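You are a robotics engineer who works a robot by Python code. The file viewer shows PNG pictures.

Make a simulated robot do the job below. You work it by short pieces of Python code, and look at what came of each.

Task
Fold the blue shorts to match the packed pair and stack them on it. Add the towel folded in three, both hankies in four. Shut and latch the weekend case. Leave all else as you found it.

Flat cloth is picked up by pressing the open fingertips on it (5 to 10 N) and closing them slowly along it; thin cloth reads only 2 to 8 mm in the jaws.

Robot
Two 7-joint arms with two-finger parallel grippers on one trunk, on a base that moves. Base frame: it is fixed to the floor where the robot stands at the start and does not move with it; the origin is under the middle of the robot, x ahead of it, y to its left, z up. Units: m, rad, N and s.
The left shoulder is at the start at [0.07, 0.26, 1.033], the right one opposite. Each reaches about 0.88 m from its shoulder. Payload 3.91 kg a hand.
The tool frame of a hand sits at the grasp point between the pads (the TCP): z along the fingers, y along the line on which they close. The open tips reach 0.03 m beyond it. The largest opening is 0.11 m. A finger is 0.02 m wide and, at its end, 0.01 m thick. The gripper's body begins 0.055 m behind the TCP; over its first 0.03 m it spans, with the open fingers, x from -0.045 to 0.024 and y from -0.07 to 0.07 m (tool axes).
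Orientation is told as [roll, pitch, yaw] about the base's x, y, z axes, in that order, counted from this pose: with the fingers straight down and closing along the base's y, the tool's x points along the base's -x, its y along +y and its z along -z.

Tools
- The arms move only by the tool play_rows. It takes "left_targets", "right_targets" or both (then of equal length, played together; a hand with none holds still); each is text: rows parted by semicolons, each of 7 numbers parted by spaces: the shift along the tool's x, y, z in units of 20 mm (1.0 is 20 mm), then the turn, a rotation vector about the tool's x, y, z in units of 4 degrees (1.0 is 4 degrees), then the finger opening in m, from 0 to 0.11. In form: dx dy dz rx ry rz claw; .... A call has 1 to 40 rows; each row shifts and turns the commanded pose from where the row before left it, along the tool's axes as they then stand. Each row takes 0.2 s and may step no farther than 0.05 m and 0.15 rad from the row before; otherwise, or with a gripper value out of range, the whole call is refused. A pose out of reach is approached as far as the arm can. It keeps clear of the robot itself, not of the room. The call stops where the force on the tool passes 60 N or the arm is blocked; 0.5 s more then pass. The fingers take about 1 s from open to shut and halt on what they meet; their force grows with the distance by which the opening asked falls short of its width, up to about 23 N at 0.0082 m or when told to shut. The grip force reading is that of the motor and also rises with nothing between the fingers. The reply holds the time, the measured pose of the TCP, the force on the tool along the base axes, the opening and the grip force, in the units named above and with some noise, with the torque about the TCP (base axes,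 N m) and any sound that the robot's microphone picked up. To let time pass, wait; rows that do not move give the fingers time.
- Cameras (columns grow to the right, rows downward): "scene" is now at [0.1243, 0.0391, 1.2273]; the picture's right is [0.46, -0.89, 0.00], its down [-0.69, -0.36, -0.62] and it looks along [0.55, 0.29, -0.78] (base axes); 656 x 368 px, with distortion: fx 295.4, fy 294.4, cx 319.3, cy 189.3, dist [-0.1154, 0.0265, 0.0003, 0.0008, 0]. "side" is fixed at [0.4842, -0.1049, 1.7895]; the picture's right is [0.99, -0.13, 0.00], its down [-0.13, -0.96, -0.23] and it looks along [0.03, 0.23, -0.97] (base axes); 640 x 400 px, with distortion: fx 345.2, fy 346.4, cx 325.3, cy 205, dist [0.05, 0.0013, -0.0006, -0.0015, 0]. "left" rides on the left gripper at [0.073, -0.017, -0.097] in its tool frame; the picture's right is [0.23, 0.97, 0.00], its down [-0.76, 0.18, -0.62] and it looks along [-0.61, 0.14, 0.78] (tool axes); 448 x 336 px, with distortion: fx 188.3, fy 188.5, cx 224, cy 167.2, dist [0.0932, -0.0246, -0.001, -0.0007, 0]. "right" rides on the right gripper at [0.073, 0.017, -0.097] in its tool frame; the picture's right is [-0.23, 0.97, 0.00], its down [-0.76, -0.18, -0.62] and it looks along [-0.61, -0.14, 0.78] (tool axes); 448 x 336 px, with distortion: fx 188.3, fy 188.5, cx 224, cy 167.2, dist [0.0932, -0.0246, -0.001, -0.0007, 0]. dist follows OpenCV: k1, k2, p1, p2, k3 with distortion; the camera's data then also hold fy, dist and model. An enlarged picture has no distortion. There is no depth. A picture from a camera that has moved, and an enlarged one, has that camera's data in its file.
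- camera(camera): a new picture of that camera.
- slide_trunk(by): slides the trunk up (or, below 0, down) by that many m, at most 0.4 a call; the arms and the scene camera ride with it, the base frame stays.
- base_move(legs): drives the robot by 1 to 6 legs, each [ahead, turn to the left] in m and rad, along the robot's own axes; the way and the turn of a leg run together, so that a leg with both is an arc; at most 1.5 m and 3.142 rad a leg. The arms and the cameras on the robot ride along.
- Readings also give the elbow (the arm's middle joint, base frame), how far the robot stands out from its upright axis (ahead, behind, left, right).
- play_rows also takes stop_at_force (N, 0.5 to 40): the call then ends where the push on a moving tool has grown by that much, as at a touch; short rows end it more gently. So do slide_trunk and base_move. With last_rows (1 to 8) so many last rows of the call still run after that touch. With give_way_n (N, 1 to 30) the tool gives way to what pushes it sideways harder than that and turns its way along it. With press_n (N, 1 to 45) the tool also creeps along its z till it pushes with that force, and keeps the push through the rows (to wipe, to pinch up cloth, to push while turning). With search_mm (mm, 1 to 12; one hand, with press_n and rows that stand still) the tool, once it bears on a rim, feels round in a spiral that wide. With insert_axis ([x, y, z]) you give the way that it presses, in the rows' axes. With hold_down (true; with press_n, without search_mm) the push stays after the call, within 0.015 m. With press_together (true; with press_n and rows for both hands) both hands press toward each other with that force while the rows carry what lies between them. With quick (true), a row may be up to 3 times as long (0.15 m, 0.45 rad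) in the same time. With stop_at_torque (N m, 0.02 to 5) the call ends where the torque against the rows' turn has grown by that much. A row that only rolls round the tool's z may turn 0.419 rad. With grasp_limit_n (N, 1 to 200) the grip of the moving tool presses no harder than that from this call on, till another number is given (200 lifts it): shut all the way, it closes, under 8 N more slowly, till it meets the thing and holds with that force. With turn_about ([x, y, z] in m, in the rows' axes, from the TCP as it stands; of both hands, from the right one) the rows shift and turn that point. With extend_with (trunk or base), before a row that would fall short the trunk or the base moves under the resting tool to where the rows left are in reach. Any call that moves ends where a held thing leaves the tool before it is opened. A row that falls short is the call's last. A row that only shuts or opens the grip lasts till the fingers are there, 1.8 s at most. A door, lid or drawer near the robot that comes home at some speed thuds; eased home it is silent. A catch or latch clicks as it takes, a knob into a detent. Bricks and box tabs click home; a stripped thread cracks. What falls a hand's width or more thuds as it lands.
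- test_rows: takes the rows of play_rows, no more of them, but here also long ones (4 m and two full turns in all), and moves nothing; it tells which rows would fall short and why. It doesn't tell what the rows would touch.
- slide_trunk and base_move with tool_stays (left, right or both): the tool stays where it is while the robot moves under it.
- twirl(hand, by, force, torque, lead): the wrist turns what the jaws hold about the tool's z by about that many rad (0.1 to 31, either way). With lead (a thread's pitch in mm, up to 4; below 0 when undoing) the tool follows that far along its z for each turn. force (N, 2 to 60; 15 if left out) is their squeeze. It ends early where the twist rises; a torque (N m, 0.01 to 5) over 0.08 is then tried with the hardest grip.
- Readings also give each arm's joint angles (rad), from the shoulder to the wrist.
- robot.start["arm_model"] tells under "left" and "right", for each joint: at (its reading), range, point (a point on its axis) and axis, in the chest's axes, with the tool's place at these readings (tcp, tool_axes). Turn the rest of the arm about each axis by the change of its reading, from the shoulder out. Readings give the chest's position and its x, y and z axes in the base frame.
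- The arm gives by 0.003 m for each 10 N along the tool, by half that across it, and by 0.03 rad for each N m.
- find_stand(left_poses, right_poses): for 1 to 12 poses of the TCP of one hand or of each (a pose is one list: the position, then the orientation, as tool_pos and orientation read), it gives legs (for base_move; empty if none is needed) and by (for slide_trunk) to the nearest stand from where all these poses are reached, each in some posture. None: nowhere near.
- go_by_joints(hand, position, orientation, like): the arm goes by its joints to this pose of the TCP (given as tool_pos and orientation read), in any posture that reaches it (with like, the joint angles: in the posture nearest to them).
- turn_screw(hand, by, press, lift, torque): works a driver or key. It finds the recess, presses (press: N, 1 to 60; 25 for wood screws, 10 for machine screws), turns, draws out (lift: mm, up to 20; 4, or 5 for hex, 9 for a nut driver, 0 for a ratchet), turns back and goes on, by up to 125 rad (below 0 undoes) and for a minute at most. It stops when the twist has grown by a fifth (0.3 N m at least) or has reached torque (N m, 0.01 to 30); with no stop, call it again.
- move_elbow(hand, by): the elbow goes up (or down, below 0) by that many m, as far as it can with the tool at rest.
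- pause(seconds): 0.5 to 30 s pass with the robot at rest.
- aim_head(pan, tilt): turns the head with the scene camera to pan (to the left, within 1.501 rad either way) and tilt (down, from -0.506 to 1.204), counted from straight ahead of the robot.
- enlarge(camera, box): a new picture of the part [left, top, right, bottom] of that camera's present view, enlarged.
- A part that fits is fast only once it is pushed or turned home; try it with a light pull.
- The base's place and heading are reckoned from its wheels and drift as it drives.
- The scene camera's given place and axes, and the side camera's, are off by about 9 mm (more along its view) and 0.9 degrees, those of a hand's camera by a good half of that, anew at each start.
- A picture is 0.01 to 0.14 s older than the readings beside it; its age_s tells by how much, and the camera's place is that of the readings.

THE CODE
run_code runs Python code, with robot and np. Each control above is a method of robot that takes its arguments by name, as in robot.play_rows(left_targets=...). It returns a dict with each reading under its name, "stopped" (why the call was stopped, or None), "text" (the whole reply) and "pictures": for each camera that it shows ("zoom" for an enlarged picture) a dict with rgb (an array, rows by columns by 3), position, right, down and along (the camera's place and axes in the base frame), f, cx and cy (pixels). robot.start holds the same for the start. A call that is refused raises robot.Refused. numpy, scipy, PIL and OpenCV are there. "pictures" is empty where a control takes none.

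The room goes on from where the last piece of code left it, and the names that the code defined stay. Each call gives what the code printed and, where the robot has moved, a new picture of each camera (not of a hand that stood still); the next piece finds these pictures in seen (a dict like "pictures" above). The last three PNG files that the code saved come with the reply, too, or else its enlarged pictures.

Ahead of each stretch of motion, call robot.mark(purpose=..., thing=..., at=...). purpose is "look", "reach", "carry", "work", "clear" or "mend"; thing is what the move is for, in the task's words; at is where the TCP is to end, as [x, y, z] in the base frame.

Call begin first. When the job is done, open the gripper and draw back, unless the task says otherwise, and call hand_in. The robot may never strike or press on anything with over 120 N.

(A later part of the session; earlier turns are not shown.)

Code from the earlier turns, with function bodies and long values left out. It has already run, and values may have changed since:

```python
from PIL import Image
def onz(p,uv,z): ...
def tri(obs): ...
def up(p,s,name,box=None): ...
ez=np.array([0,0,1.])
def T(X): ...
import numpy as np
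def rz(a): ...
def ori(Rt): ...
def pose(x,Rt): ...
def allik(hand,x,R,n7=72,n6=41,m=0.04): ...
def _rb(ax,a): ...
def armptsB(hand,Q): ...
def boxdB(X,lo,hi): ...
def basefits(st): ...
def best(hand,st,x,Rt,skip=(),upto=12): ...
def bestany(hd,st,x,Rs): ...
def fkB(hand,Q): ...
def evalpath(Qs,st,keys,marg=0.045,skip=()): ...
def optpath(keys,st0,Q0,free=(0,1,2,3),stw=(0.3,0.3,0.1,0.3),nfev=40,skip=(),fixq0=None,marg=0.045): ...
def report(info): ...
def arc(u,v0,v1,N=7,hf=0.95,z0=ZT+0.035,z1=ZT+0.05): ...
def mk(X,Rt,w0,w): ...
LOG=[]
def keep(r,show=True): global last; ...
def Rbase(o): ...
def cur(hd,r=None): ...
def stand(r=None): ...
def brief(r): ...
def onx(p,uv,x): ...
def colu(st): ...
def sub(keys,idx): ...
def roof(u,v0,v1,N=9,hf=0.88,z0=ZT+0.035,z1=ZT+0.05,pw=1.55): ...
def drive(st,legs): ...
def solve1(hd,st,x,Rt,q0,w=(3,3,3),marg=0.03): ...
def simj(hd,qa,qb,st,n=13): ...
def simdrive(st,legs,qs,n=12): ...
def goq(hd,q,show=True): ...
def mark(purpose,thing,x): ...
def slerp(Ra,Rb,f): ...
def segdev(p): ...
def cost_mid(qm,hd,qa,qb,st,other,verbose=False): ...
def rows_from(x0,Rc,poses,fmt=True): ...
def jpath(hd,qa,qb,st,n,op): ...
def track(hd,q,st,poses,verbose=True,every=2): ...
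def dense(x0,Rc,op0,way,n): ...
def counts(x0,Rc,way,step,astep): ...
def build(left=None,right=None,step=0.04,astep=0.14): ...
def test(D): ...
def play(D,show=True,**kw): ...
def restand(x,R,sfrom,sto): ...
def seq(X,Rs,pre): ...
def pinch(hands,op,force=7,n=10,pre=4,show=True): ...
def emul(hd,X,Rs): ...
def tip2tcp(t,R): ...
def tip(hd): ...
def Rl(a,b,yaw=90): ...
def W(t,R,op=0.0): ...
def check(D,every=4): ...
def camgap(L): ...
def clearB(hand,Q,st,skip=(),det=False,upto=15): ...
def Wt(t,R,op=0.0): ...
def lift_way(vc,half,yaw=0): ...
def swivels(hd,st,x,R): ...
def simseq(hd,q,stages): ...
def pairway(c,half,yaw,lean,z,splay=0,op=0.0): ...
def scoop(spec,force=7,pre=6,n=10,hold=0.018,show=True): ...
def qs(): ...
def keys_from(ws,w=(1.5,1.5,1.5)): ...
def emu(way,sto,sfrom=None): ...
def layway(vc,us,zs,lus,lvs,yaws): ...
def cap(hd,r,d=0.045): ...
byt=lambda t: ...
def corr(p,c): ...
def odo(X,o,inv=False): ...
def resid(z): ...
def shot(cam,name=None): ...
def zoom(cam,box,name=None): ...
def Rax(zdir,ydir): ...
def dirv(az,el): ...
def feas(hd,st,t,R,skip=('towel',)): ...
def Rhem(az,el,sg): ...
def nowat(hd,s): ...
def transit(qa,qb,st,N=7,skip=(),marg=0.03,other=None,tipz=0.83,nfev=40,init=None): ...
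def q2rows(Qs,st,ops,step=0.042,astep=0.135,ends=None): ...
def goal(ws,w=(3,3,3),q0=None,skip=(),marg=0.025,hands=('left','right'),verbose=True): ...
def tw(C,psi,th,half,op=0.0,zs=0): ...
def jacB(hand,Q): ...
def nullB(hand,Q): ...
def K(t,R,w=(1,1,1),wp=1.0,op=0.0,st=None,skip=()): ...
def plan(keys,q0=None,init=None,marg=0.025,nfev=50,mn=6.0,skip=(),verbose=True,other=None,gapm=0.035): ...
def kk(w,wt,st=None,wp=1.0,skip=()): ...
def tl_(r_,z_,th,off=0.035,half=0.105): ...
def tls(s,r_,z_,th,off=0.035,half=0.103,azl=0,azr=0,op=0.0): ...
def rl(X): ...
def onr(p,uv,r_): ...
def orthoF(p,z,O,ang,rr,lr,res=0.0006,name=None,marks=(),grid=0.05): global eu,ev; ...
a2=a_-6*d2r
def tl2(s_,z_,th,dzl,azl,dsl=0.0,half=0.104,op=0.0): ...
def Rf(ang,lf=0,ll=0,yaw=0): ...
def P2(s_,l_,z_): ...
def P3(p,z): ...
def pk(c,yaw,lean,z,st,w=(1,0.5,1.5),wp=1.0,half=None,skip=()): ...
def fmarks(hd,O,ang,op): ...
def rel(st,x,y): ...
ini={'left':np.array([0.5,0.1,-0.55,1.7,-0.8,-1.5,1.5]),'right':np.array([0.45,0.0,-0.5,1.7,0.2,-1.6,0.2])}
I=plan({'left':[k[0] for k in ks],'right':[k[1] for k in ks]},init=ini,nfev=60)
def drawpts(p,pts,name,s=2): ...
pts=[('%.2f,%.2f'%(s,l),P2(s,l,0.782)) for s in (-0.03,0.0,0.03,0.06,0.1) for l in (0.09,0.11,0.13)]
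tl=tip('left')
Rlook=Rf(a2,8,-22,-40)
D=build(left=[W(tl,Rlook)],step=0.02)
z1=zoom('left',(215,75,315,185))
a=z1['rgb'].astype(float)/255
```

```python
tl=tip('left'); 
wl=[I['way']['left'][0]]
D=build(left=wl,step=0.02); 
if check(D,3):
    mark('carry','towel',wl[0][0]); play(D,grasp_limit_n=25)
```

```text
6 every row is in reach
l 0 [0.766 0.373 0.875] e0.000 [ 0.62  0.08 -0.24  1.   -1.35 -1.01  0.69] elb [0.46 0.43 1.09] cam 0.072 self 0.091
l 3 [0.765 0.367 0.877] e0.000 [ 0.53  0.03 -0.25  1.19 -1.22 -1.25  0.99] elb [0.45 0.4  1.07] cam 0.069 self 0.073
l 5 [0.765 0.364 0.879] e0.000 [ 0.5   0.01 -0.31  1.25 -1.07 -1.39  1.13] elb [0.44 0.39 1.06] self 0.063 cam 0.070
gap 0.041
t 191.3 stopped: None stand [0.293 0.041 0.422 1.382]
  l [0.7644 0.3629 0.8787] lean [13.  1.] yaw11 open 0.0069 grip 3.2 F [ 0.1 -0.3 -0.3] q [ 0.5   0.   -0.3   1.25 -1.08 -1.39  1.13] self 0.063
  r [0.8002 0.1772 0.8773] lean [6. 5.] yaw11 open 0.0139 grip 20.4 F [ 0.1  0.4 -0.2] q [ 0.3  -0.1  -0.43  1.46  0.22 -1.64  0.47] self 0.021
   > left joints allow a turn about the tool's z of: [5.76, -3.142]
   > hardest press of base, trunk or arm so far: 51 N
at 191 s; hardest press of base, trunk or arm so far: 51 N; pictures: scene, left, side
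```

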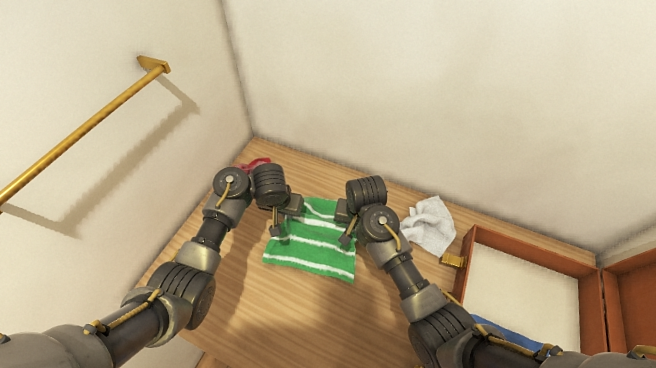

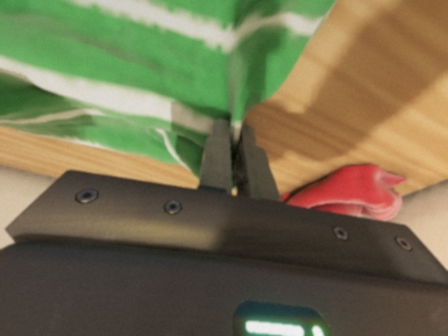

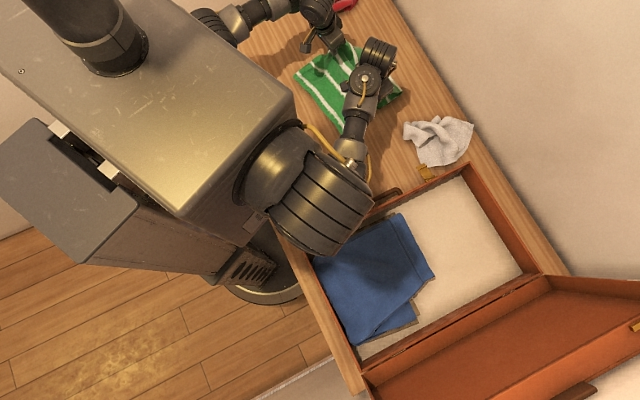

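```python
D=build(left=I['way']['left'][1:3],right=I['way']['right'][1:3],step=0.025)
if check(D,4):
    mark('carry','towel',(I['way']['left'][2][0]+I['way']['right'][2][0])/2); play(D,grasp_limit_n=200)
    pa=shot('left'); pb=shot('right'); up(pa,2,'a.png'); up(pb,2,'b.png'); zoom('scene',(220,130,420,290),'c.png')
```

```text
10 every row is in reach
l 0 [0.762 0.362 0.898] e0.000 [ 0.46  0.02 -0.3   1.37 -1.09 -1.41  1.16] elb [0.43 0.38 1.06] self 0.061 cam 0.071
l 4 [0.754 0.359 0.976] e0.000 [ 0.38  0.1  -0.38  1.77 -1.02 -1.44  1.26] elb [0.39 0.4  1.04] self 0.068 cam 0.075
l 8 [0.746 0.351 1.059] e0.000 [ 0.37  0.06 -0.38  2.03 -0.98 -1.61  1.35] elb [0.39 0.39 1.04] self 0.060 cam 0.071
l 9 [0.744 0.349 1.08 ] e0.000 [ 0.38  0.06 -0.4   2.08 -0.97 -1.65  1.39] elb [0.4  0.39 1.04] self 0.060 cam 0.071
r 0 [0.799 0.176 0.898] e0.000 [ 0.29 -0.07 -0.48  1.56  0.23 -1.66  0.5 ] elb [ 0.57 -0.08  1.03] self 0.026 cam 0.028
r 4 [0.801 0.173 0.979] e0.000 [ 0.33  0.05 -0.62  1.84  0.23 -1.74  0.58] elb [ 0.6  -0.11  1.03] cam 0.027 self 0.050
r 8 [0.822 0.175 1.064] e0.000 [ 0.41  0.07 -0.59  1.99  0.18 -1.82  0.48] elb [ 0.63 -0.1   1.05] cam 0.018 self 0.061
r 9 [0.827 0.175 1.085] e0.000 [ 0.44  0.06 -0.58  2.02  0.17 -1.83  0.44] elb [ 0.63 -0.1   1.05] cam 0.015 self 0.062
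gap 0.043
t 193.9 stopped: None stand [0.293 0.042 0.422 1.382]
  l [0.7432 0.3483 1.0803] lean [46. 21.] yaw23 open 0.007 grip 3.2 F [ 0.2 -0.2 -0.4] q [ 0.39  0.08 -0.43  2.08 -0.96 -1.65  1.4 ] self 0.064
  r [0.8264 0.1746 1.0854] lean [29. 20.] yaw25 open 0.0138 grip 20.3 F [ 0.2  0.5 -0.3] q [ 0.44  0.06 -0.58  2.03  0.17 -1.83  0.45] cam 0.016
   > left joints allow a turn about the tool's z of: [4.538, -1.92]
   > right joints allow a turn about the tool's z of: [2.793, -0.175]
   > hardest press of base, trunk or arm so far: 51 N
at 195 s; hardest press of base, trunk or arm so far: 51 N; pictures: scene, right, left, side, a.png, b.png, c.png
```

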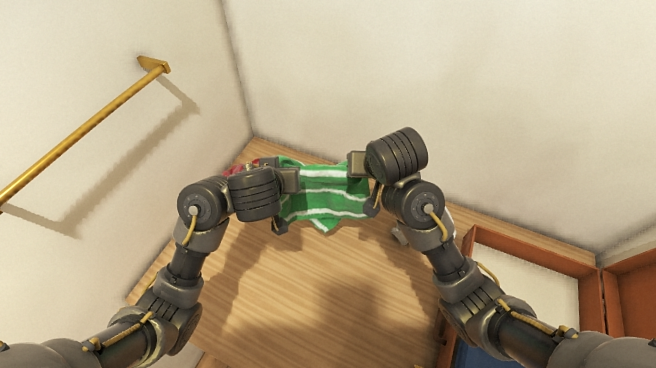

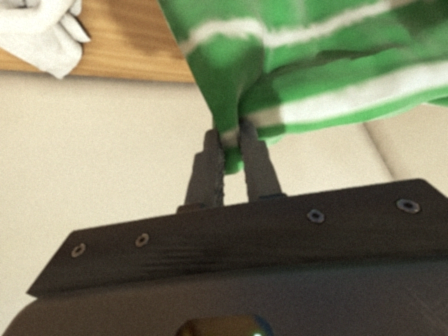

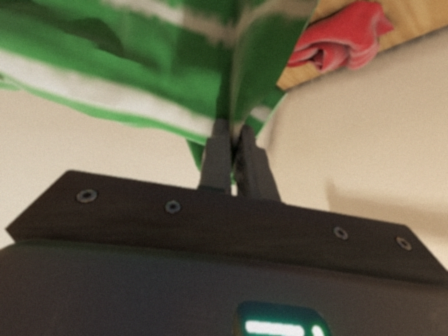

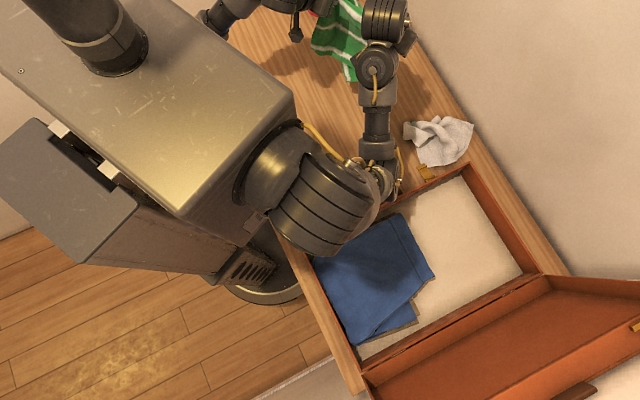

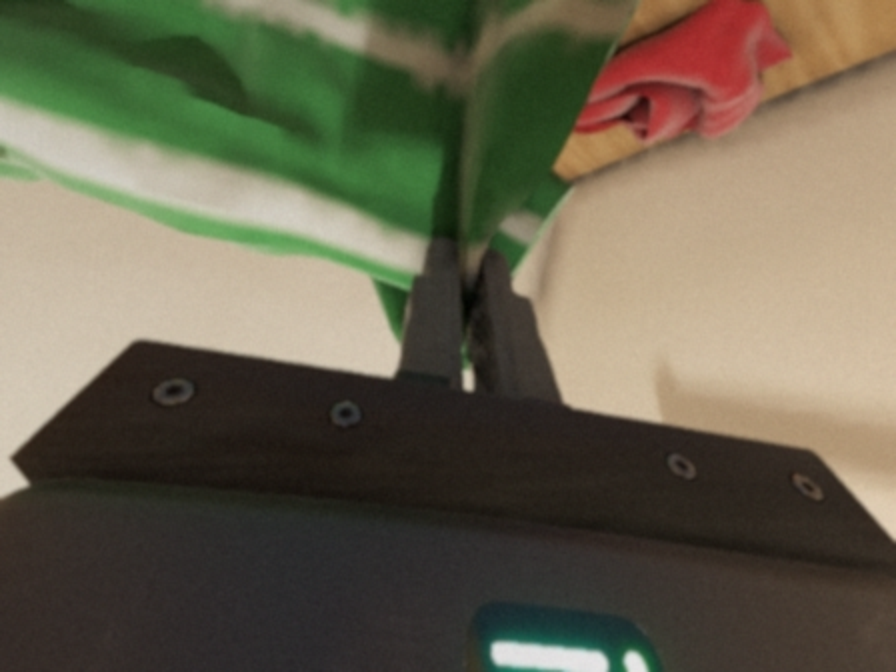

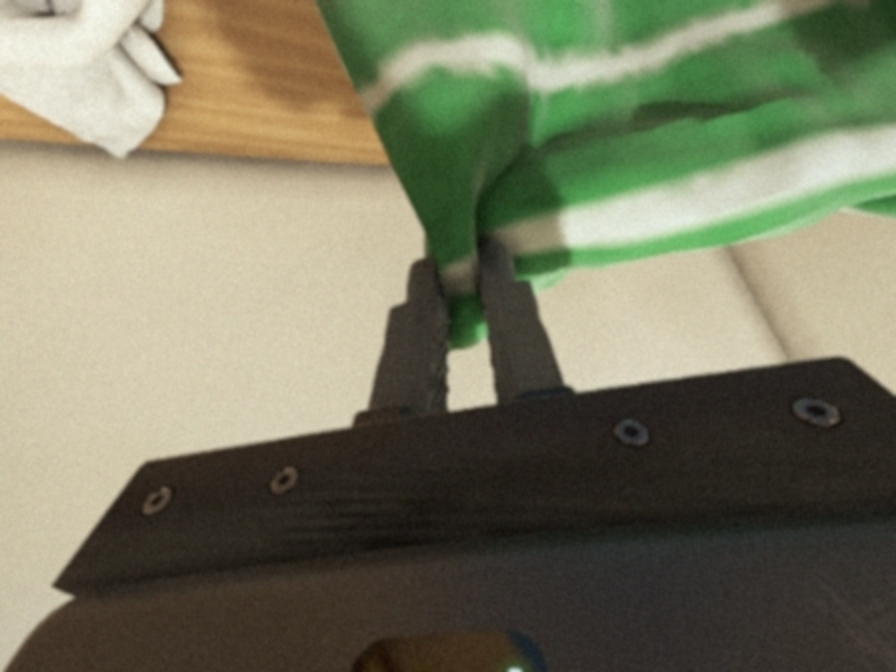

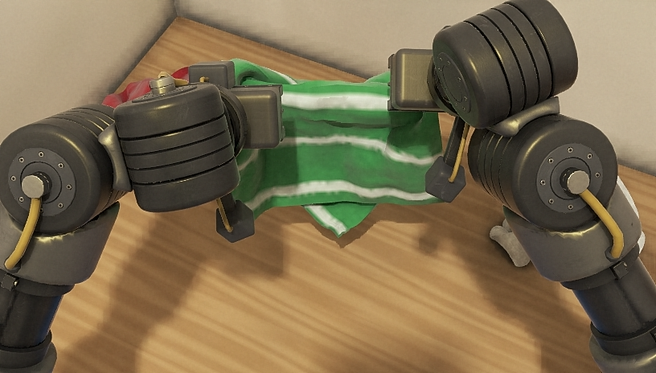

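```python
z1=zoom('scene',(265,150,385,245),'a.png'); z2=zoom('side',(290,0,410,100),'b.png'); z3=zoom('left',(0,0,330,200),'c.png')
```

```text
at 196 s; hardest press of base, trunk or arm so far: 51 N; pictures: a.png, b.png, c.png
```

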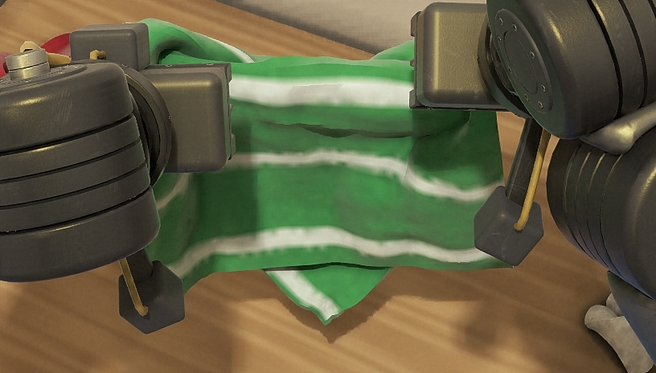

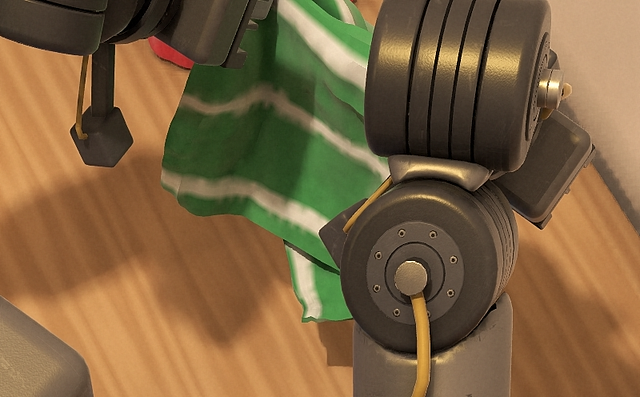

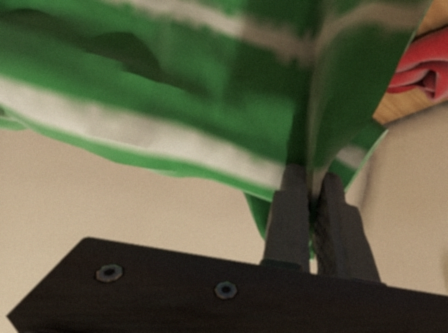

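```python
X=tri([(z1,(326,323)),(z2,(303,320))]); print(X, T(X[0]) if isinstance(X,tuple) else T(X))
s0=stand(); hy=np.degrees(s0[2])
ks=[pk(rel(s0,0.47,0.0),hy,28,0.985,s0),pk(rel(s0,0.48,0.0),hy,24,0.925,s0),pk(rel(s0,0.54,0.0),hy,20,0.855,s0),pk(rel(s0,0.60,0.0),hy,18,0.80,s0,w=(3,1,3))]
I=plan({'left':[k[0] for k in ks],'right':[k[1] for k in ks]},init=ini,nfev=60)
D=build(left=I['way']['left'],right=I['way']['right'],step=0.03); check(D,2)
```

```text
(array([0.6224, 0.4614, 0.895 ]), [0.0026207890106453285, 0.0026207890106455206]) [0.7385 0.2341 0.895 ]
cost 0.058
l 0 [0.684 0.32  0.985] az  20 el -55 dev [-1. -7. -0.] q [ 0.12 -0.02 -0.34  2.15 -0.89 -1.74  1.2 ] table 0.211 self0.039 cam0.057 gap0.050
l 1 [0.693 0.324 0.925] az  16 el -63 dev [-0. -3. -0.] q [ 0.13 -0.03 -0.29  1.95 -0.87 -1.64  1.15] table 0.212 self0.037 cam0.060 gap0.049
l 2 [0.747 0.349 0.855] az  12 el -69 dev [ 0. -0. -0.] q [ 0.33  0.07 -0.42  1.53 -0.78 -1.4   1.21] table 0.159 self0.058 cam0.075 gap0.047
l 3 [0.802 0.374 0.8  ] az  11 el -72 dev [ 0.  0. -0.] q [ 0.53  0.07 -0.58  1.09 -0.58 -1.13  1.12] table 0.106 self0.074 cam0.084 gap0.048
r 0 [0.761 0.148 0.985] az  36 el -65 dev [-1.  3. -0.] q [ 0.23  0.12 -0.65  2.12  0.17 -1.84  0.5 ] case 0.126 self0.063 cam0.018 gap0.050
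r 1 [0.77  0.152 0.925] az  35 el -68 dev [-0.  2. -0.] q [ 0.18  0.1  -0.62  1.95  0.19 -1.69  0.45] case 0.121 self0.059 cam0.025 gap0.049
r 2 [0.825 0.177 0.855] az  33 el -69 dev [ 1. -0.  0.] q [ 0.24 -0.02 -0.48  1.58  0.15 -1.45  0.34] case 0.131 self0.036 cam0.037 gap0.047
r 3 [0.879 0.201 0.8  ] az  36 el -70 dev [ 0. -1.  0.] q [ 0.38 -0.1  -0.34  1.16  0.06 -1.21  0.3 ] table 0.105 self0.029 cam0.052 gap0.048
14 every row is in reach
l 0 [0.724 0.34  1.063] e0.000 [ 0.31  0.04 -0.39  2.11 -0.94 -1.68  1.33] elb [0.38 0.37 1.03] self 0.053 cam 0.067
l 2 [0.686 0.323 1.027] e0.000 [ 0.18 -0.01 -0.35  2.14 -0.91 -1.72  1.24] elb [0.34 0.33 1.01] self 0.040 cam 0.059
l 4 [0.671 0.317 0.99 ] e0.000 [ 0.12 -0.02 -0.32  2.09 -0.89 -1.71  1.19] elb [0.33 0.32 1.01] self 0.038 cam 0.058
l 6 [0.68  0.321 0.952] e0.000 [ 0.13 -0.03 -0.28  1.95 -0.88 -1.65  1.16] elb [0.33 0.32 1.01] self 0.037 cam 0.060
l 8 [0.708 0.334 0.917] e0.000 [ 0.23  0.03 -0.34  1.75 -0.86 -1.53  1.22] elb [0.36 0.35 1.02] self 0.047 cam 0.069
l 10 [0.737 0.347 0.883] e0.000 [ 0.34  0.07 -0.42  1.53 -0.8  -1.4   1.23] elb [0.38 0.38 1.03] self 0.059 cam 0.076
l 12 [0.774 0.363 0.847] e0.000 [ 0.48  0.1  -0.56  1.25 -0.67 -1.21  1.2 ] elb [0.42 0.41 1.06] self 0.073 cam 0.083
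l 13 [0.793 0.372 0.828] e0.000 [ 0.54  0.08 -0.61  1.08 -0.61 -1.12  1.16] elb [0.44 0.41 1.07] self 0.077 cam 0.086
r 0 [0.807 0.166 1.067] e0.000 [ 0.38  0.08 -0.6   2.06  0.17 -1.84  0.46] elb [ 0.62 -0.11  1.04] cam 0.016 self 0.061
r 2 [0.77  0.149 1.03 ] e0.000 [ 0.28  0.11 -0.63  2.1   0.17 -1.85  0.49] elb [ 0.59 -0.13  1.03] cam 0.017 self 0.061
r 4 [0.754 0.142 0.992] e0.000 [ 0.21  0.12 -0.64  2.07  0.18 -1.79  0.49] elb [ 0.57 -0.15  1.02] cam 0.020 self 0.063
r 6 [0.761 0.145 0.953] e0.000 [ 0.18  0.1  -0.62  1.95  0.19 -1.69  0.44] elb [ 0.56 -0.15  1.01] cam 0.025 self 0.059
r 8 [0.788 0.158 0.918] e0.000 [ 0.2   0.04 -0.55  1.77  0.19 -1.57  0.37] elb [ 0.55 -0.12  1.02] cam 0.029 self 0.047
r 10 [0.816 0.171 0.883] e0.000 [ 0.24 -0.02 -0.48  1.58  0.16 -1.45  0.33] elb [ 0.56 -0.1   1.02] self 0.036 cam 0.036
r 12 [0.853 0.187 0.847] e0.000 [ 0.32 -0.09 -0.38  1.31  0.11 -1.3   0.28] elb [ 0.58 -0.07  1.03] self 0.026 cam 0.046
r 13 [0.871 0.195 0.828] e0.000 [ 0.38 -0.11 -0.33  1.16  0.08 -1.21  0.27] elb [ 0.59 -0.05  1.04] self 0.027 cam 0.051
gap 0.047
at 196 s; hardest press of base, trunk or arm so far: 51 N; pictures: scene, side
```

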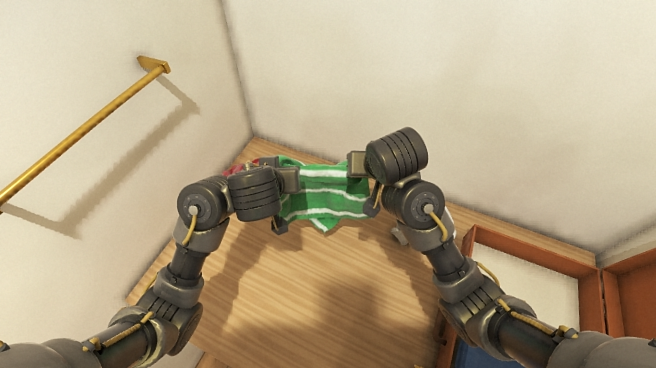

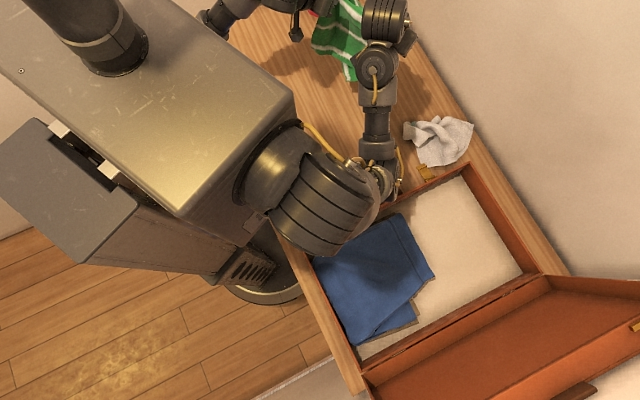

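```python
def chest(x,st=None):
    st=stand() if st is None else st; return rz(-st[2])@(np.array(x)-[st[0],st[1],0])
for a,b in [((326,323),(303,320)),((183,281),(184,213)),((265,270),(286,241)),((268,160),(268,97)),((270,240),(262,196))]:
    X,e=tri([(z1,a),(z2,b)]); print(chest(T(X)).round(3),np.round(e,3))
print(chest(tip('left')),chest(tip('right')))
z4=zoom('right',(130,0,448,200),'a.png')
```

```text
[ 0.485 -0.007  0.895] [0.003 0.003]
[0.466 0.08  0.97 ] [0.01 0.01]
[0.514 0.034 0.916] [0.002 0.002]
[0.473 0.025 1.1  ] [0.002 0.002]
[0.475 0.026 1.013] [0.004 0.004]
[0.5581 0.0938 1.0602] [ 0.557  -0.0945  1.0603]
at 196 s; hardest press of base, trunk or arm so far: 51 N; pictures: a.png
```

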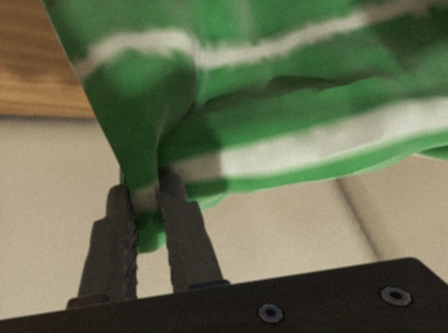

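```python
ks=[pk(rel(s0,0.47,-0.015),hy,26,0.965,s0),pk(rel(s0,0.485,-0.015),hy,22,0.91,s0),pk(rel(s0,0.54,-0.015),hy,18,0.85,s0),pk(rel(s0,0.595,-0.015),hy,14,0.80,s0,w=(3,1,3))]
ks[-1][1]['t'][2]=0.812
I=plan({'left':[k[0] for k in ks],'right':[k[1] for k in ks]},init=ini,nfev=60)
D=build(left=I['way']['left'],right=I['way']['right'],step=0.025)
if check(D,4):
    mark('mend','towel',(I['way']['left'][-1][0]+I['way']['right'][-1][0])/2); play(D)
    pa=shot('left'); up(pa,2,'a.png'); z1=zoom('scene',(240,160,400,290),'b.png'); z2=zoom('side',(280,10,430,140),'c.png')
```

```text
cost 0.051
l 0 [0.69  0.307 0.965] az  19 el -58 dev [-1. -5. -0.] q [ 0.13 -0.04 -0.36  2.07 -0.9  -1.73  1.23] table 0.212 self0.034 cam0.059 gap0.049
l 1 [0.703 0.313 0.91 ] az  15 el -66 dev [-0. -2. -0.] q [ 0.17 -0.04 -0.31  1.85 -0.89 -1.64  1.2 ] table 0.211 self0.033 cam0.062 gap0.048
l 2 [0.754 0.335 0.85 ] az  11 el -71 dev [ 0. -0. -0.] q [ 0.36  0.03 -0.42  1.47 -0.8  -1.42  1.23] table 0.156 self0.052 cam0.075 gap0.047
l 3 [0.804 0.358 0.8  ] az   9 el -75 dev [ 0. -1. -0.] q [ 0.55  0.02 -0.55  1.03 -0.63 -1.16  1.13] table 0.107 self0.070 cam0.083 gap0.049
r 0 [0.767 0.134 0.965] az  35 el -67 dev [-1.  3. -0.] q [ 0.19  0.12 -0.6   2.09  0.19 -1.81  0.44] case 0.122 self0.064 cam0.017 gap0.049
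r 1 [0.781 0.14  0.91 ] az  36 el -69 dev [-0.  2. -0.] q [ 0.16  0.07 -0.54  1.91  0.2  -1.67  0.35] case 0.118 self0.055 cam0.022 gap0.048
r 2 [0.831 0.163 0.85 ] az  35 el -72 dev [1. 0. 0.] q [ 0.23 -0.04 -0.4   1.56  0.16 -1.48  0.25] case 0.133 self0.032 cam0.032 gap0.047
r 3 [0.881 0.185 0.812] az  38 el -74 dev [ 0. -1.  0.] q [ 0.38 -0.12 -0.26  1.2   0.09 -1.32  0.2 ] table 0.119 self0.027 cam0.042 gap0.049
17 every row is in reach
l 0 [0.732 0.34  1.065] e0.000 [ 0.33  0.05 -0.4   2.09 -0.94 -1.67  1.36] elb [0.39 0.38 1.03] self 0.055 cam 0.069
l 4 [0.686 0.309 1.006] e0.000 [ 0.17 -0.03 -0.36  2.08 -0.91 -1.72  1.25] elb [0.34 0.33 1.01] self 0.036 cam 0.060
l 8 [0.692 0.31  0.937] e0.000 [ 0.17 -0.04 -0.31  1.85 -0.89 -1.64  1.2 ] elb [0.35 0.32 1.01] self 0.033 cam 0.062
l 12 [0.744 0.333 0.878] e0.000 [ 0.36  0.03 -0.42  1.46 -0.81 -1.42  1.24] elb [0.4  0.37 1.04] self 0.052 cam 0.076
l 16 [0.796 0.357 0.829] e0.000 [ 0.56  0.03 -0.56  1.02 -0.64 -1.15  1.16] elb [0.46 0.39 1.08] self 0.071 cam 0.084
r 0 [0.815 0.167 1.07 ] e0.000 [ 0.39  0.08 -0.59  2.05  0.17 -1.84  0.45] elb [ 0.62 -0.11  1.04] cam 0.015 self 0.061
r 4 [0.769 0.135 1.008] e0.000 [ 0.23  0.11 -0.6   2.08  0.19 -1.82  0.44] elb [ 0.58 -0.14  1.02] cam 0.016 self 0.062
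r 8 [0.772 0.134 0.938] e0.000 [ 0.16  0.07 -0.54  1.91  0.21 -1.67  0.35] elb [ 0.55 -0.14  1.01] cam 0.022 self 0.055
r 12 [0.823 0.158 0.879] e0.000 [ 0.23 -0.04 -0.4   1.56  0.18 -1.48  0.23] elb [ 0.56 -0.09  1.02] self 0.031 cam 0.031
r 16 [0.875 0.18  0.841] e0.000 [ 0.38 -0.13 -0.26  1.2   0.11 -1.32  0.18] elb [ 0.59 -0.05  1.05] self 0.027 cam 0.042
gap 0.047
t 199.4 stopped: None stand [0.293 0.041 0.422 1.382]
  l [0.7947 0.3565 0.8292] lean [15.  3.] yaw24 open 0.0069 grip 3.0 F [-0.4 -0.2  0.9] q [ 0.56  0.02 -0.55  1.03 -0.63 -1.17  1.14] self 0.070
  r [0.8748 0.1806 0.8406] lean [13. 10.] yaw25 open 0.0138 grip 20.1 F [0.3 0.9 0.2] q [ 0.38 -0.13 -0.26  1.2   0.09 -1.32  0.19] self 0.027
   > left joints allow a turn about the tool's z of: [5.934, -1.745]
   > right joints allow a turn about the tool's z of: [0.349, -5.934]
   > hardest press of base, trunk or arm so far: 51 N
at 200 s; hardest press of base, trunk or arm so far: 51 N; pictures: scene, right, left, side, a.png, b.png, c.png
```

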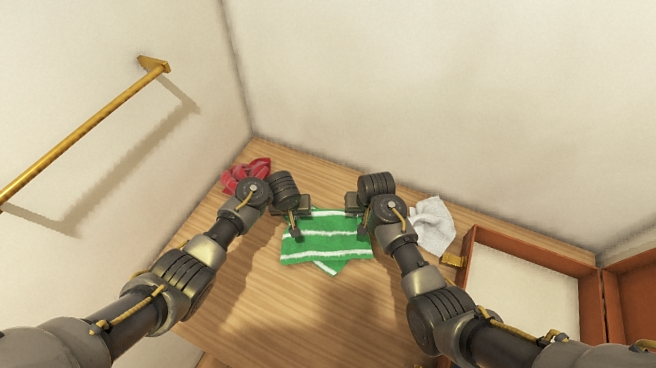

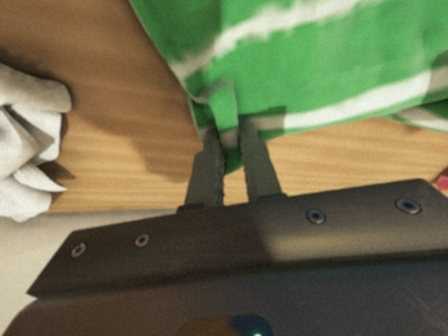

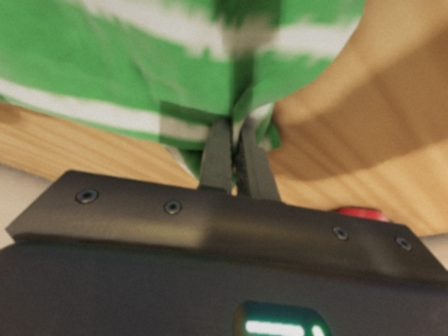

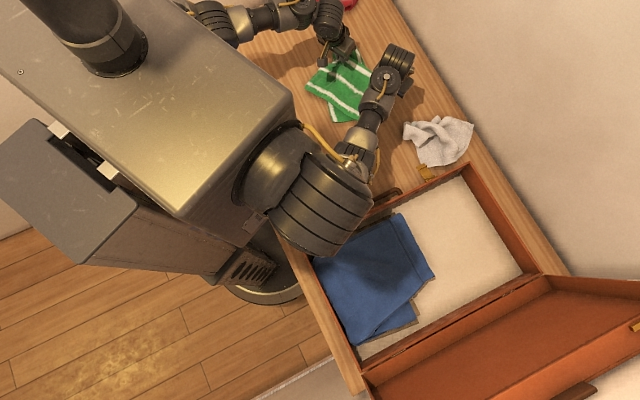

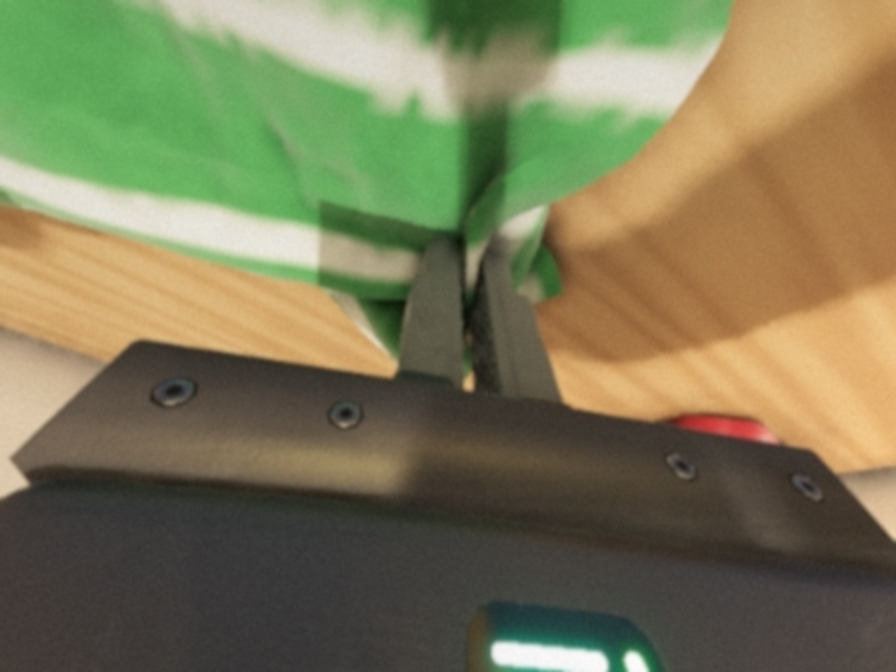

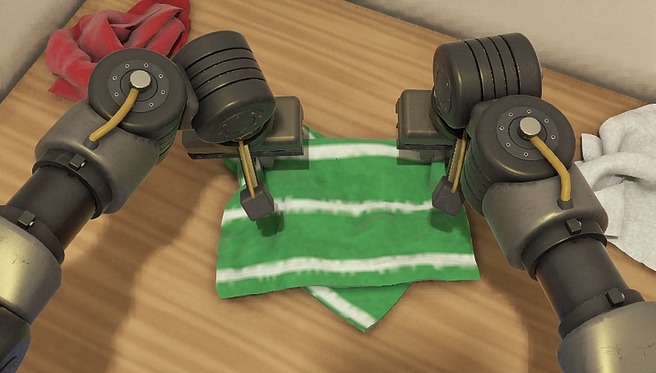

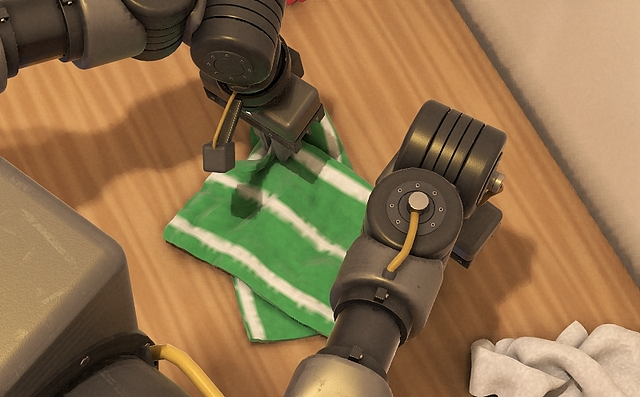

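```python
s0=stand(); a3=s0[2]; f3=np.array([np.cos(a3),np.sin(a3),0]); l3=np.array([-np.sin(a3),np.cos(a3),0])
tl=tip('left'); Rn=cur('left')[1]
w=[W(tl,Rn,0.012),W(tl+l3*0.010,Rn,0.03),W(tl+l3*0.022-ez*0.002,Rn,0.04),W(tl+l3*0.036-ez*0.002,Rn,0.04),W(tl+l3*0.03-f3*0.012+ez*0.035,Rf(a3,8,0),0.04)]
D=build(left=w,step=0.012)
if check(D,4):
    mark('mend','towel',w[-1][0]); play(D)
    pa=shot('left'); up(pa,2,'a.png'); z1=zoom('scene',(240,160,400,290),'b.png'); z2=zoom('side',(290,20,390,110),'c.png')
```

```text
10 every row is in reach
l 0 [0.795 0.356 0.829] e0.000 [ 0.56  0.02 -0.55  1.03 -0.63 -1.17  1.14] elb [0.46 0.39 1.07] self 0.070 cam 0.083
l 4 [0.783 0.383 0.827] e0.000 [ 0.54  0.07 -0.51  1.06 -0.68 -1.17  1.14] elb [0.44 0.41 1.07] self 0.076 cam 0.083
l 8 [0.776 0.381 0.855] e0.000 [ 0.55  0.   -0.35  1.08 -0.85 -1.37  1.17] elb [0.46 0.39 1.07] self 0.069 cam 0.075
l 9 [0.775 0.379 0.865] e0.000 [ 0.56 -0.02 -0.3   1.08 -0.89 -1.44  1.18] elb [0.46 0.38 1.08] self 0.066 cam 0.072
gap 0.048
t 202.3 stopped: None stand [0.293 0.041 0.422 1.382]
  l [0.7748 0.3795 0.8644] lean [8. 3.] yaw24 open 0.0403 grip 0.0 F [-0.1  0.  -0.3] q [ 0.55 -0.02 -0.3   1.1  -0.88 -1.44  1.16] self 0.065
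  r [0.8747 0.1805 0.8406] lean [13. 10.] yaw25 open 0.0138 grip 20.2 F [ 0.4  0.5 -0.3] q [ 0.38 -0.12 -0.26  1.2   0.09 -1.32  0.19] self 0.027
   > left joints allow a turn about the tool's z of: [5.934, -3.316]
   > hardest press of base, trunk or arm so far: 51 N
at 202 s; hardest press of base, trunk or arm so far: 51 N; pictures: scene, left, side, a.png, b.png, c.png
```

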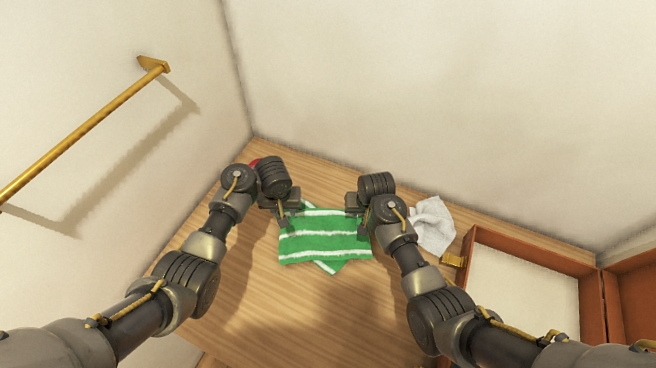

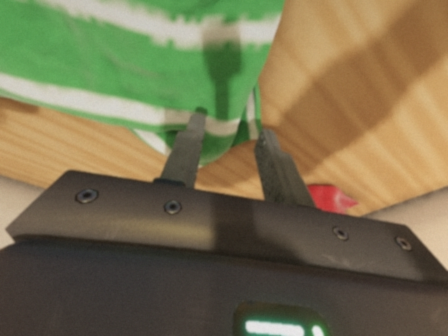

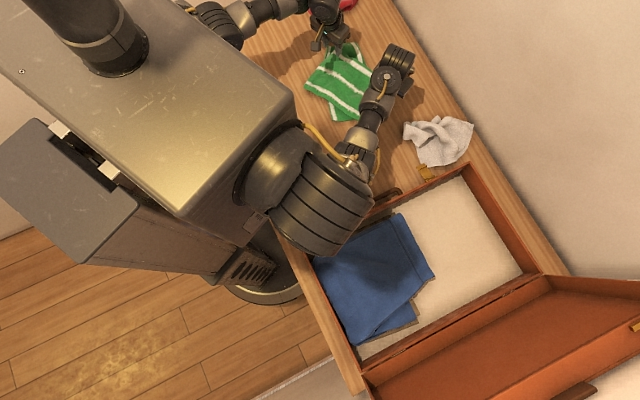

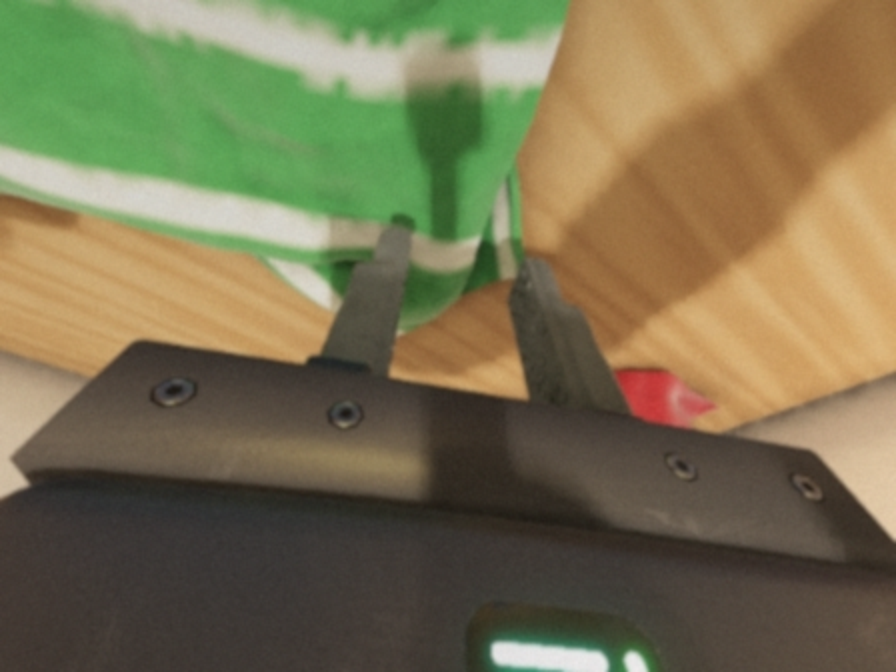

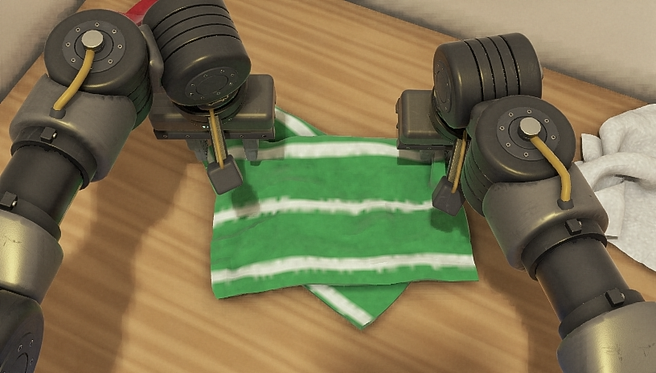

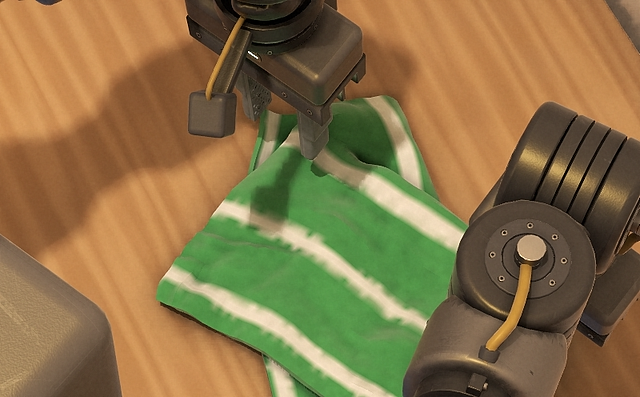

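```python
z5=zoom('left',(170,60,290,180),'a.png'); z6=zoom('side',(315,30,365,80),'b.png'); z7=zoom('scene',(275,195,325,245),'c.png')
```

```text
at 202 s; hardest press of base, trunk or arm so far: 51 N; pictures: a.png, b.png, c.png
```

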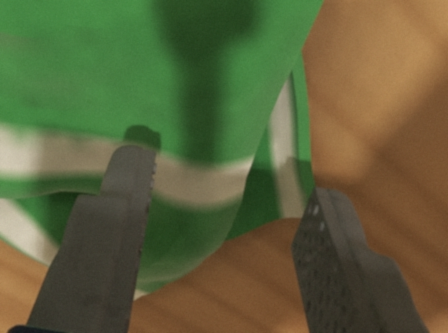

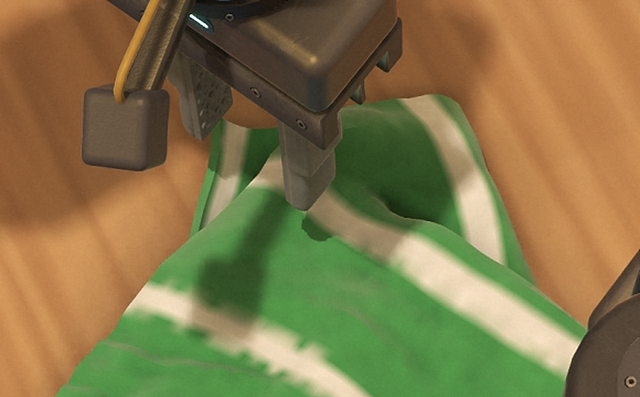

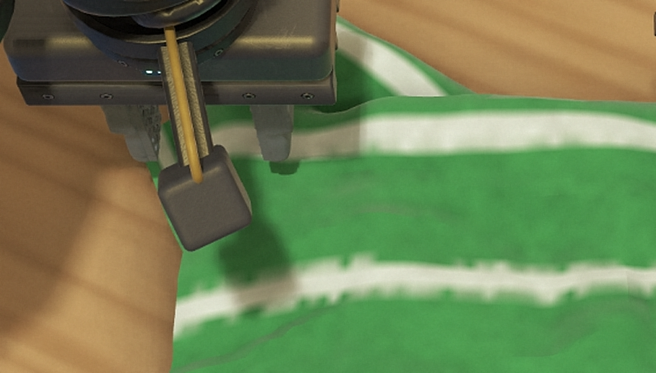

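```python
for n,a,b in [('stripe near',(253,159),(249,185)),('stripe far',(243,197),(275,153)),('A corner',(312,218),(216,122)),('A stripe end',(290,217),(236,125)),('inner tip',(135,146),(300,208))]:
    X,e=tri([(z5,a),(z6,b)]); print(n,chest(T(X)).round(4),np.round(e,4))
x,R=cur('left'); t=tip('left'); print('inner tip true',chest(t-R[:,1]*0.025+R[:,0]*0.005).round(4),'tips',chest(t),chest(tip('right')))
print('A corner on z',chest(T(onz(z5,(312,218),0.784))),chest(T(onz(z6,(216,122),0.784))))
```

```text
stripe near [0.5714 0.1165 0.8214] [0.0027 0.0027]
stripe far [0.5869 0.1173 0.8213] [0.0009 0.0009]
A corner [0.5532 0.1205 0.8714] [0.0011 0.0011]
A stripe end [0.5693 0.1235 0.8506] [0.0009 0.0009]
inner tip [0.5625 0.085  0.843 ] [0.0021 0.0021]
inner tip true [0.577  0.0867 0.834 ] tips [0.582  0.1116 0.8347] [ 0.5954 -0.1086  0.8118]
A corner on z [0.6171 0.1543 0.784 ] [0.6046 0.1617 0.784 ]
at 202 s; hardest press of base, trunk or arm so far: 51 N; pictures: none, as the robot has not moved
```

```python
def CP(x,y,z,st=None):
    st=stand() if st is None else st; return np.r_[rel(st,x,y),z]
print(chest(T(onz(z5,(253,159),0.817))),chest(T(onz(z5,(243,197),0.817))))
Rg=Rf(a3,12,-42)
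ks=[K(CP(0.585,0.135,0.836),Rg,w=(3,1,1),op=0.04),K(CP(0.588,0.115,0.82),Rg,w=(3,1,1),op=0.04),K(CP(0.588,0.098,0.812),Rg,w=(3,1,1),op=0.04)]
I=plan({'left':ks},nfev=60)
D=build(left=I['way']['left'],step=0.015); check(D,2)
```

```text
[0.5773 0.1178 0.817 ] [0.5909 0.1185 0.817 ]
cost 0.065
l 0 [0.772 0.404 0.836] az -47 el -46 dev [-1. -2. -0.] q [ 0.51  0.07  0.24  0.88 -1.28 -0.83  0.98] wallL 0.080 self0.085 cam0.090 gap0.180
l 1 [0.783 0.387 0.82 ] az -48 el -46 dev [-0. -1. -0.] q [ 0.53  0.05  0.21  0.78 -1.18 -0.8   0.89] table 0.076 self0.083 cam0.090 gap0.159
l 2 [0.79  0.371 0.812] az -49 el -46 dev [-0. -1. -0.] q [ 0.53  0.03  0.18  0.75 -1.13 -0.79  0.85] table 0.068 self0.079 cam0.091 gap0.142
10 every row is in reach
l 0 [0.772 0.386 0.863] e0.000 [ 0.51 -0.02 -0.17  1.13 -0.95 -1.37  1.12] elb [0.45 0.38 1.07] self 0.063 cam 0.073
l 2 [0.766 0.399 0.861] e0.000 [ 0.48 -0.01  0.06  1.11 -1.11 -1.2   1.06] elb [0.44 0.39 1.06] self 0.064 cam 0.077
l 4 [0.761 0.412 0.859] e0.000 [ 0.49  0.02  0.24  0.98 -1.24 -0.99  1.  ] elb [0.43 0.4  1.06] self 0.073 cam 0.083
l 6 [0.763 0.411 0.85 ] e0.000 [ 0.52  0.04  0.29  0.83 -1.23 -0.87  0.89] elb [0.43 0.42 1.07] self 0.080 cam 0.087
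l 8 [0.773 0.395 0.838] e0.000 [ 0.53  0.02  0.26  0.77 -1.15 -0.85  0.83] elb [0.44 0.41 1.07] self 0.077 cam 0.087
l 9 [0.776 0.387 0.834] e0.000 [ 0.53  0.01  0.24  0.76 -1.12 -0.84  0.81] elb [0.44 0.41 1.07] self 0.076 cam 0.087
gap 0.092
at 202 s; hardest press of base, trunk or arm so far: 51 N; pictures: scene, side
```

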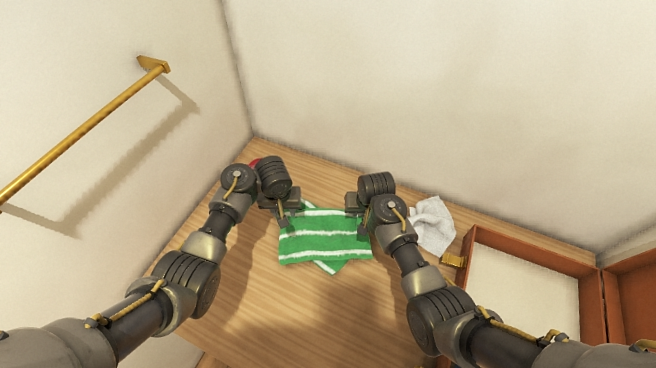

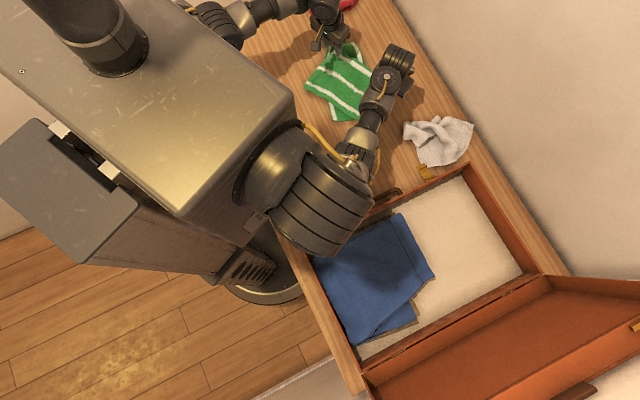

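```python
mark('mend','towel',I['way']['left'][-1][0])
D=build(left=I['way']['left'][:1],step=0.02); play(D)
z8=zoom('left',(150,40,310,200),'a.png'); z9=zoom('scene',(270,190,330,250),'b.png')
```

```text
t 204.1 stopped: None stand [0.293 0.041 0.422 1.382]
  l [0.758  0.4188 0.8576] lean [ 33. -35.] yaw19 open 0.0403 grip 0.0 F [-0.1  0.1 -0.4] q [ 0.51  0.06  0.26  0.88 -1.28 -0.84  0.96] wallL 0.082
  r [0.8744 0.1808 0.8407] lean [13. 10.] yaw25 open 0.0138 grip 20.0 F [ 0.   0.4 -0.4] q [ 0.38 -0.12 -0.26  1.2   0.09 -1.32  0.19] self 0.027
   > left joints allow a turn about the tool's z of: [5.585, -2.443]
   > hardest press of base, trunk or arm so far: 51 N
at 204 s; hardest press of base, trunk or arm so far: 51 N; pictures: scene, left, side, a.png, b.png
```

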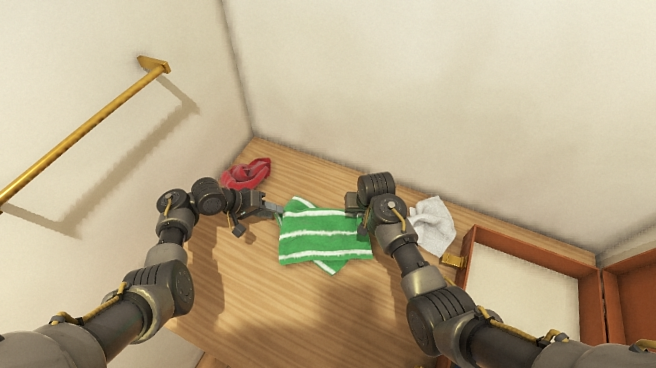

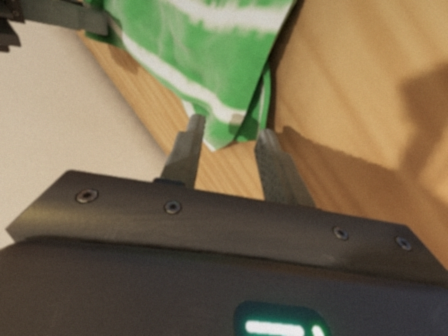

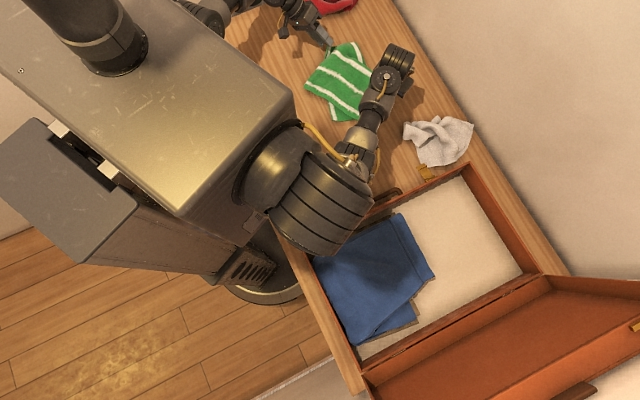

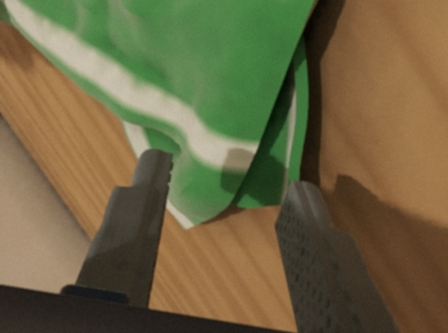

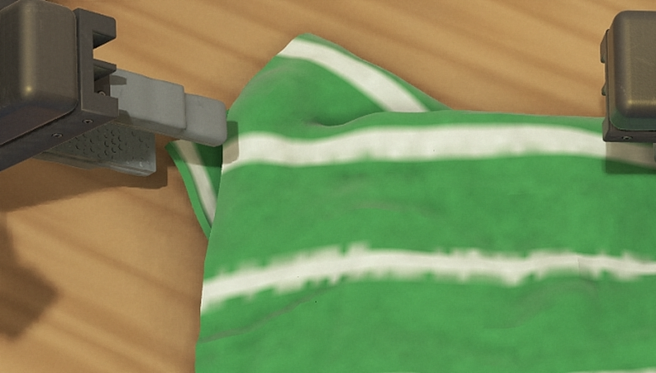

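```python
for n,a,b,c in [('stripe near',(253,159),(258,147),(222,172)),('stripe far',(243,197),(246,174),(226,135))]:
    X,e=tri([(z5,a),(z8,b)]); print(n,chest(T(X)).round(4),np.round(e,4)); X,e=tri([(z9,c),(z8,b)]); print(n,chest(T(X)).round(4),np.round(e,4))
X,e=tri([(z9,(168,145)),(z5,(312,218))]); print('A corner',chest(T(X)).round(4),np.round(e,4))
```

```text
stripe near [0.5872 0.1207 0.8012] [0.0003 0.0003]
stripe near [0.5889 0.1195 0.7992] [0.0002 0.0002]
stripe far [0.5999 0.1208 0.8048] [0.0003 0.0003]
stripe far [0.607  0.118  0.8003] [0.0021 0.0021]
A corner [0.6013 0.1463 0.8052] [0.0006 0.0006]
at 204 s; hardest press of base, trunk or arm so far: 51 N; pictures: none, as the robot has not moved
```

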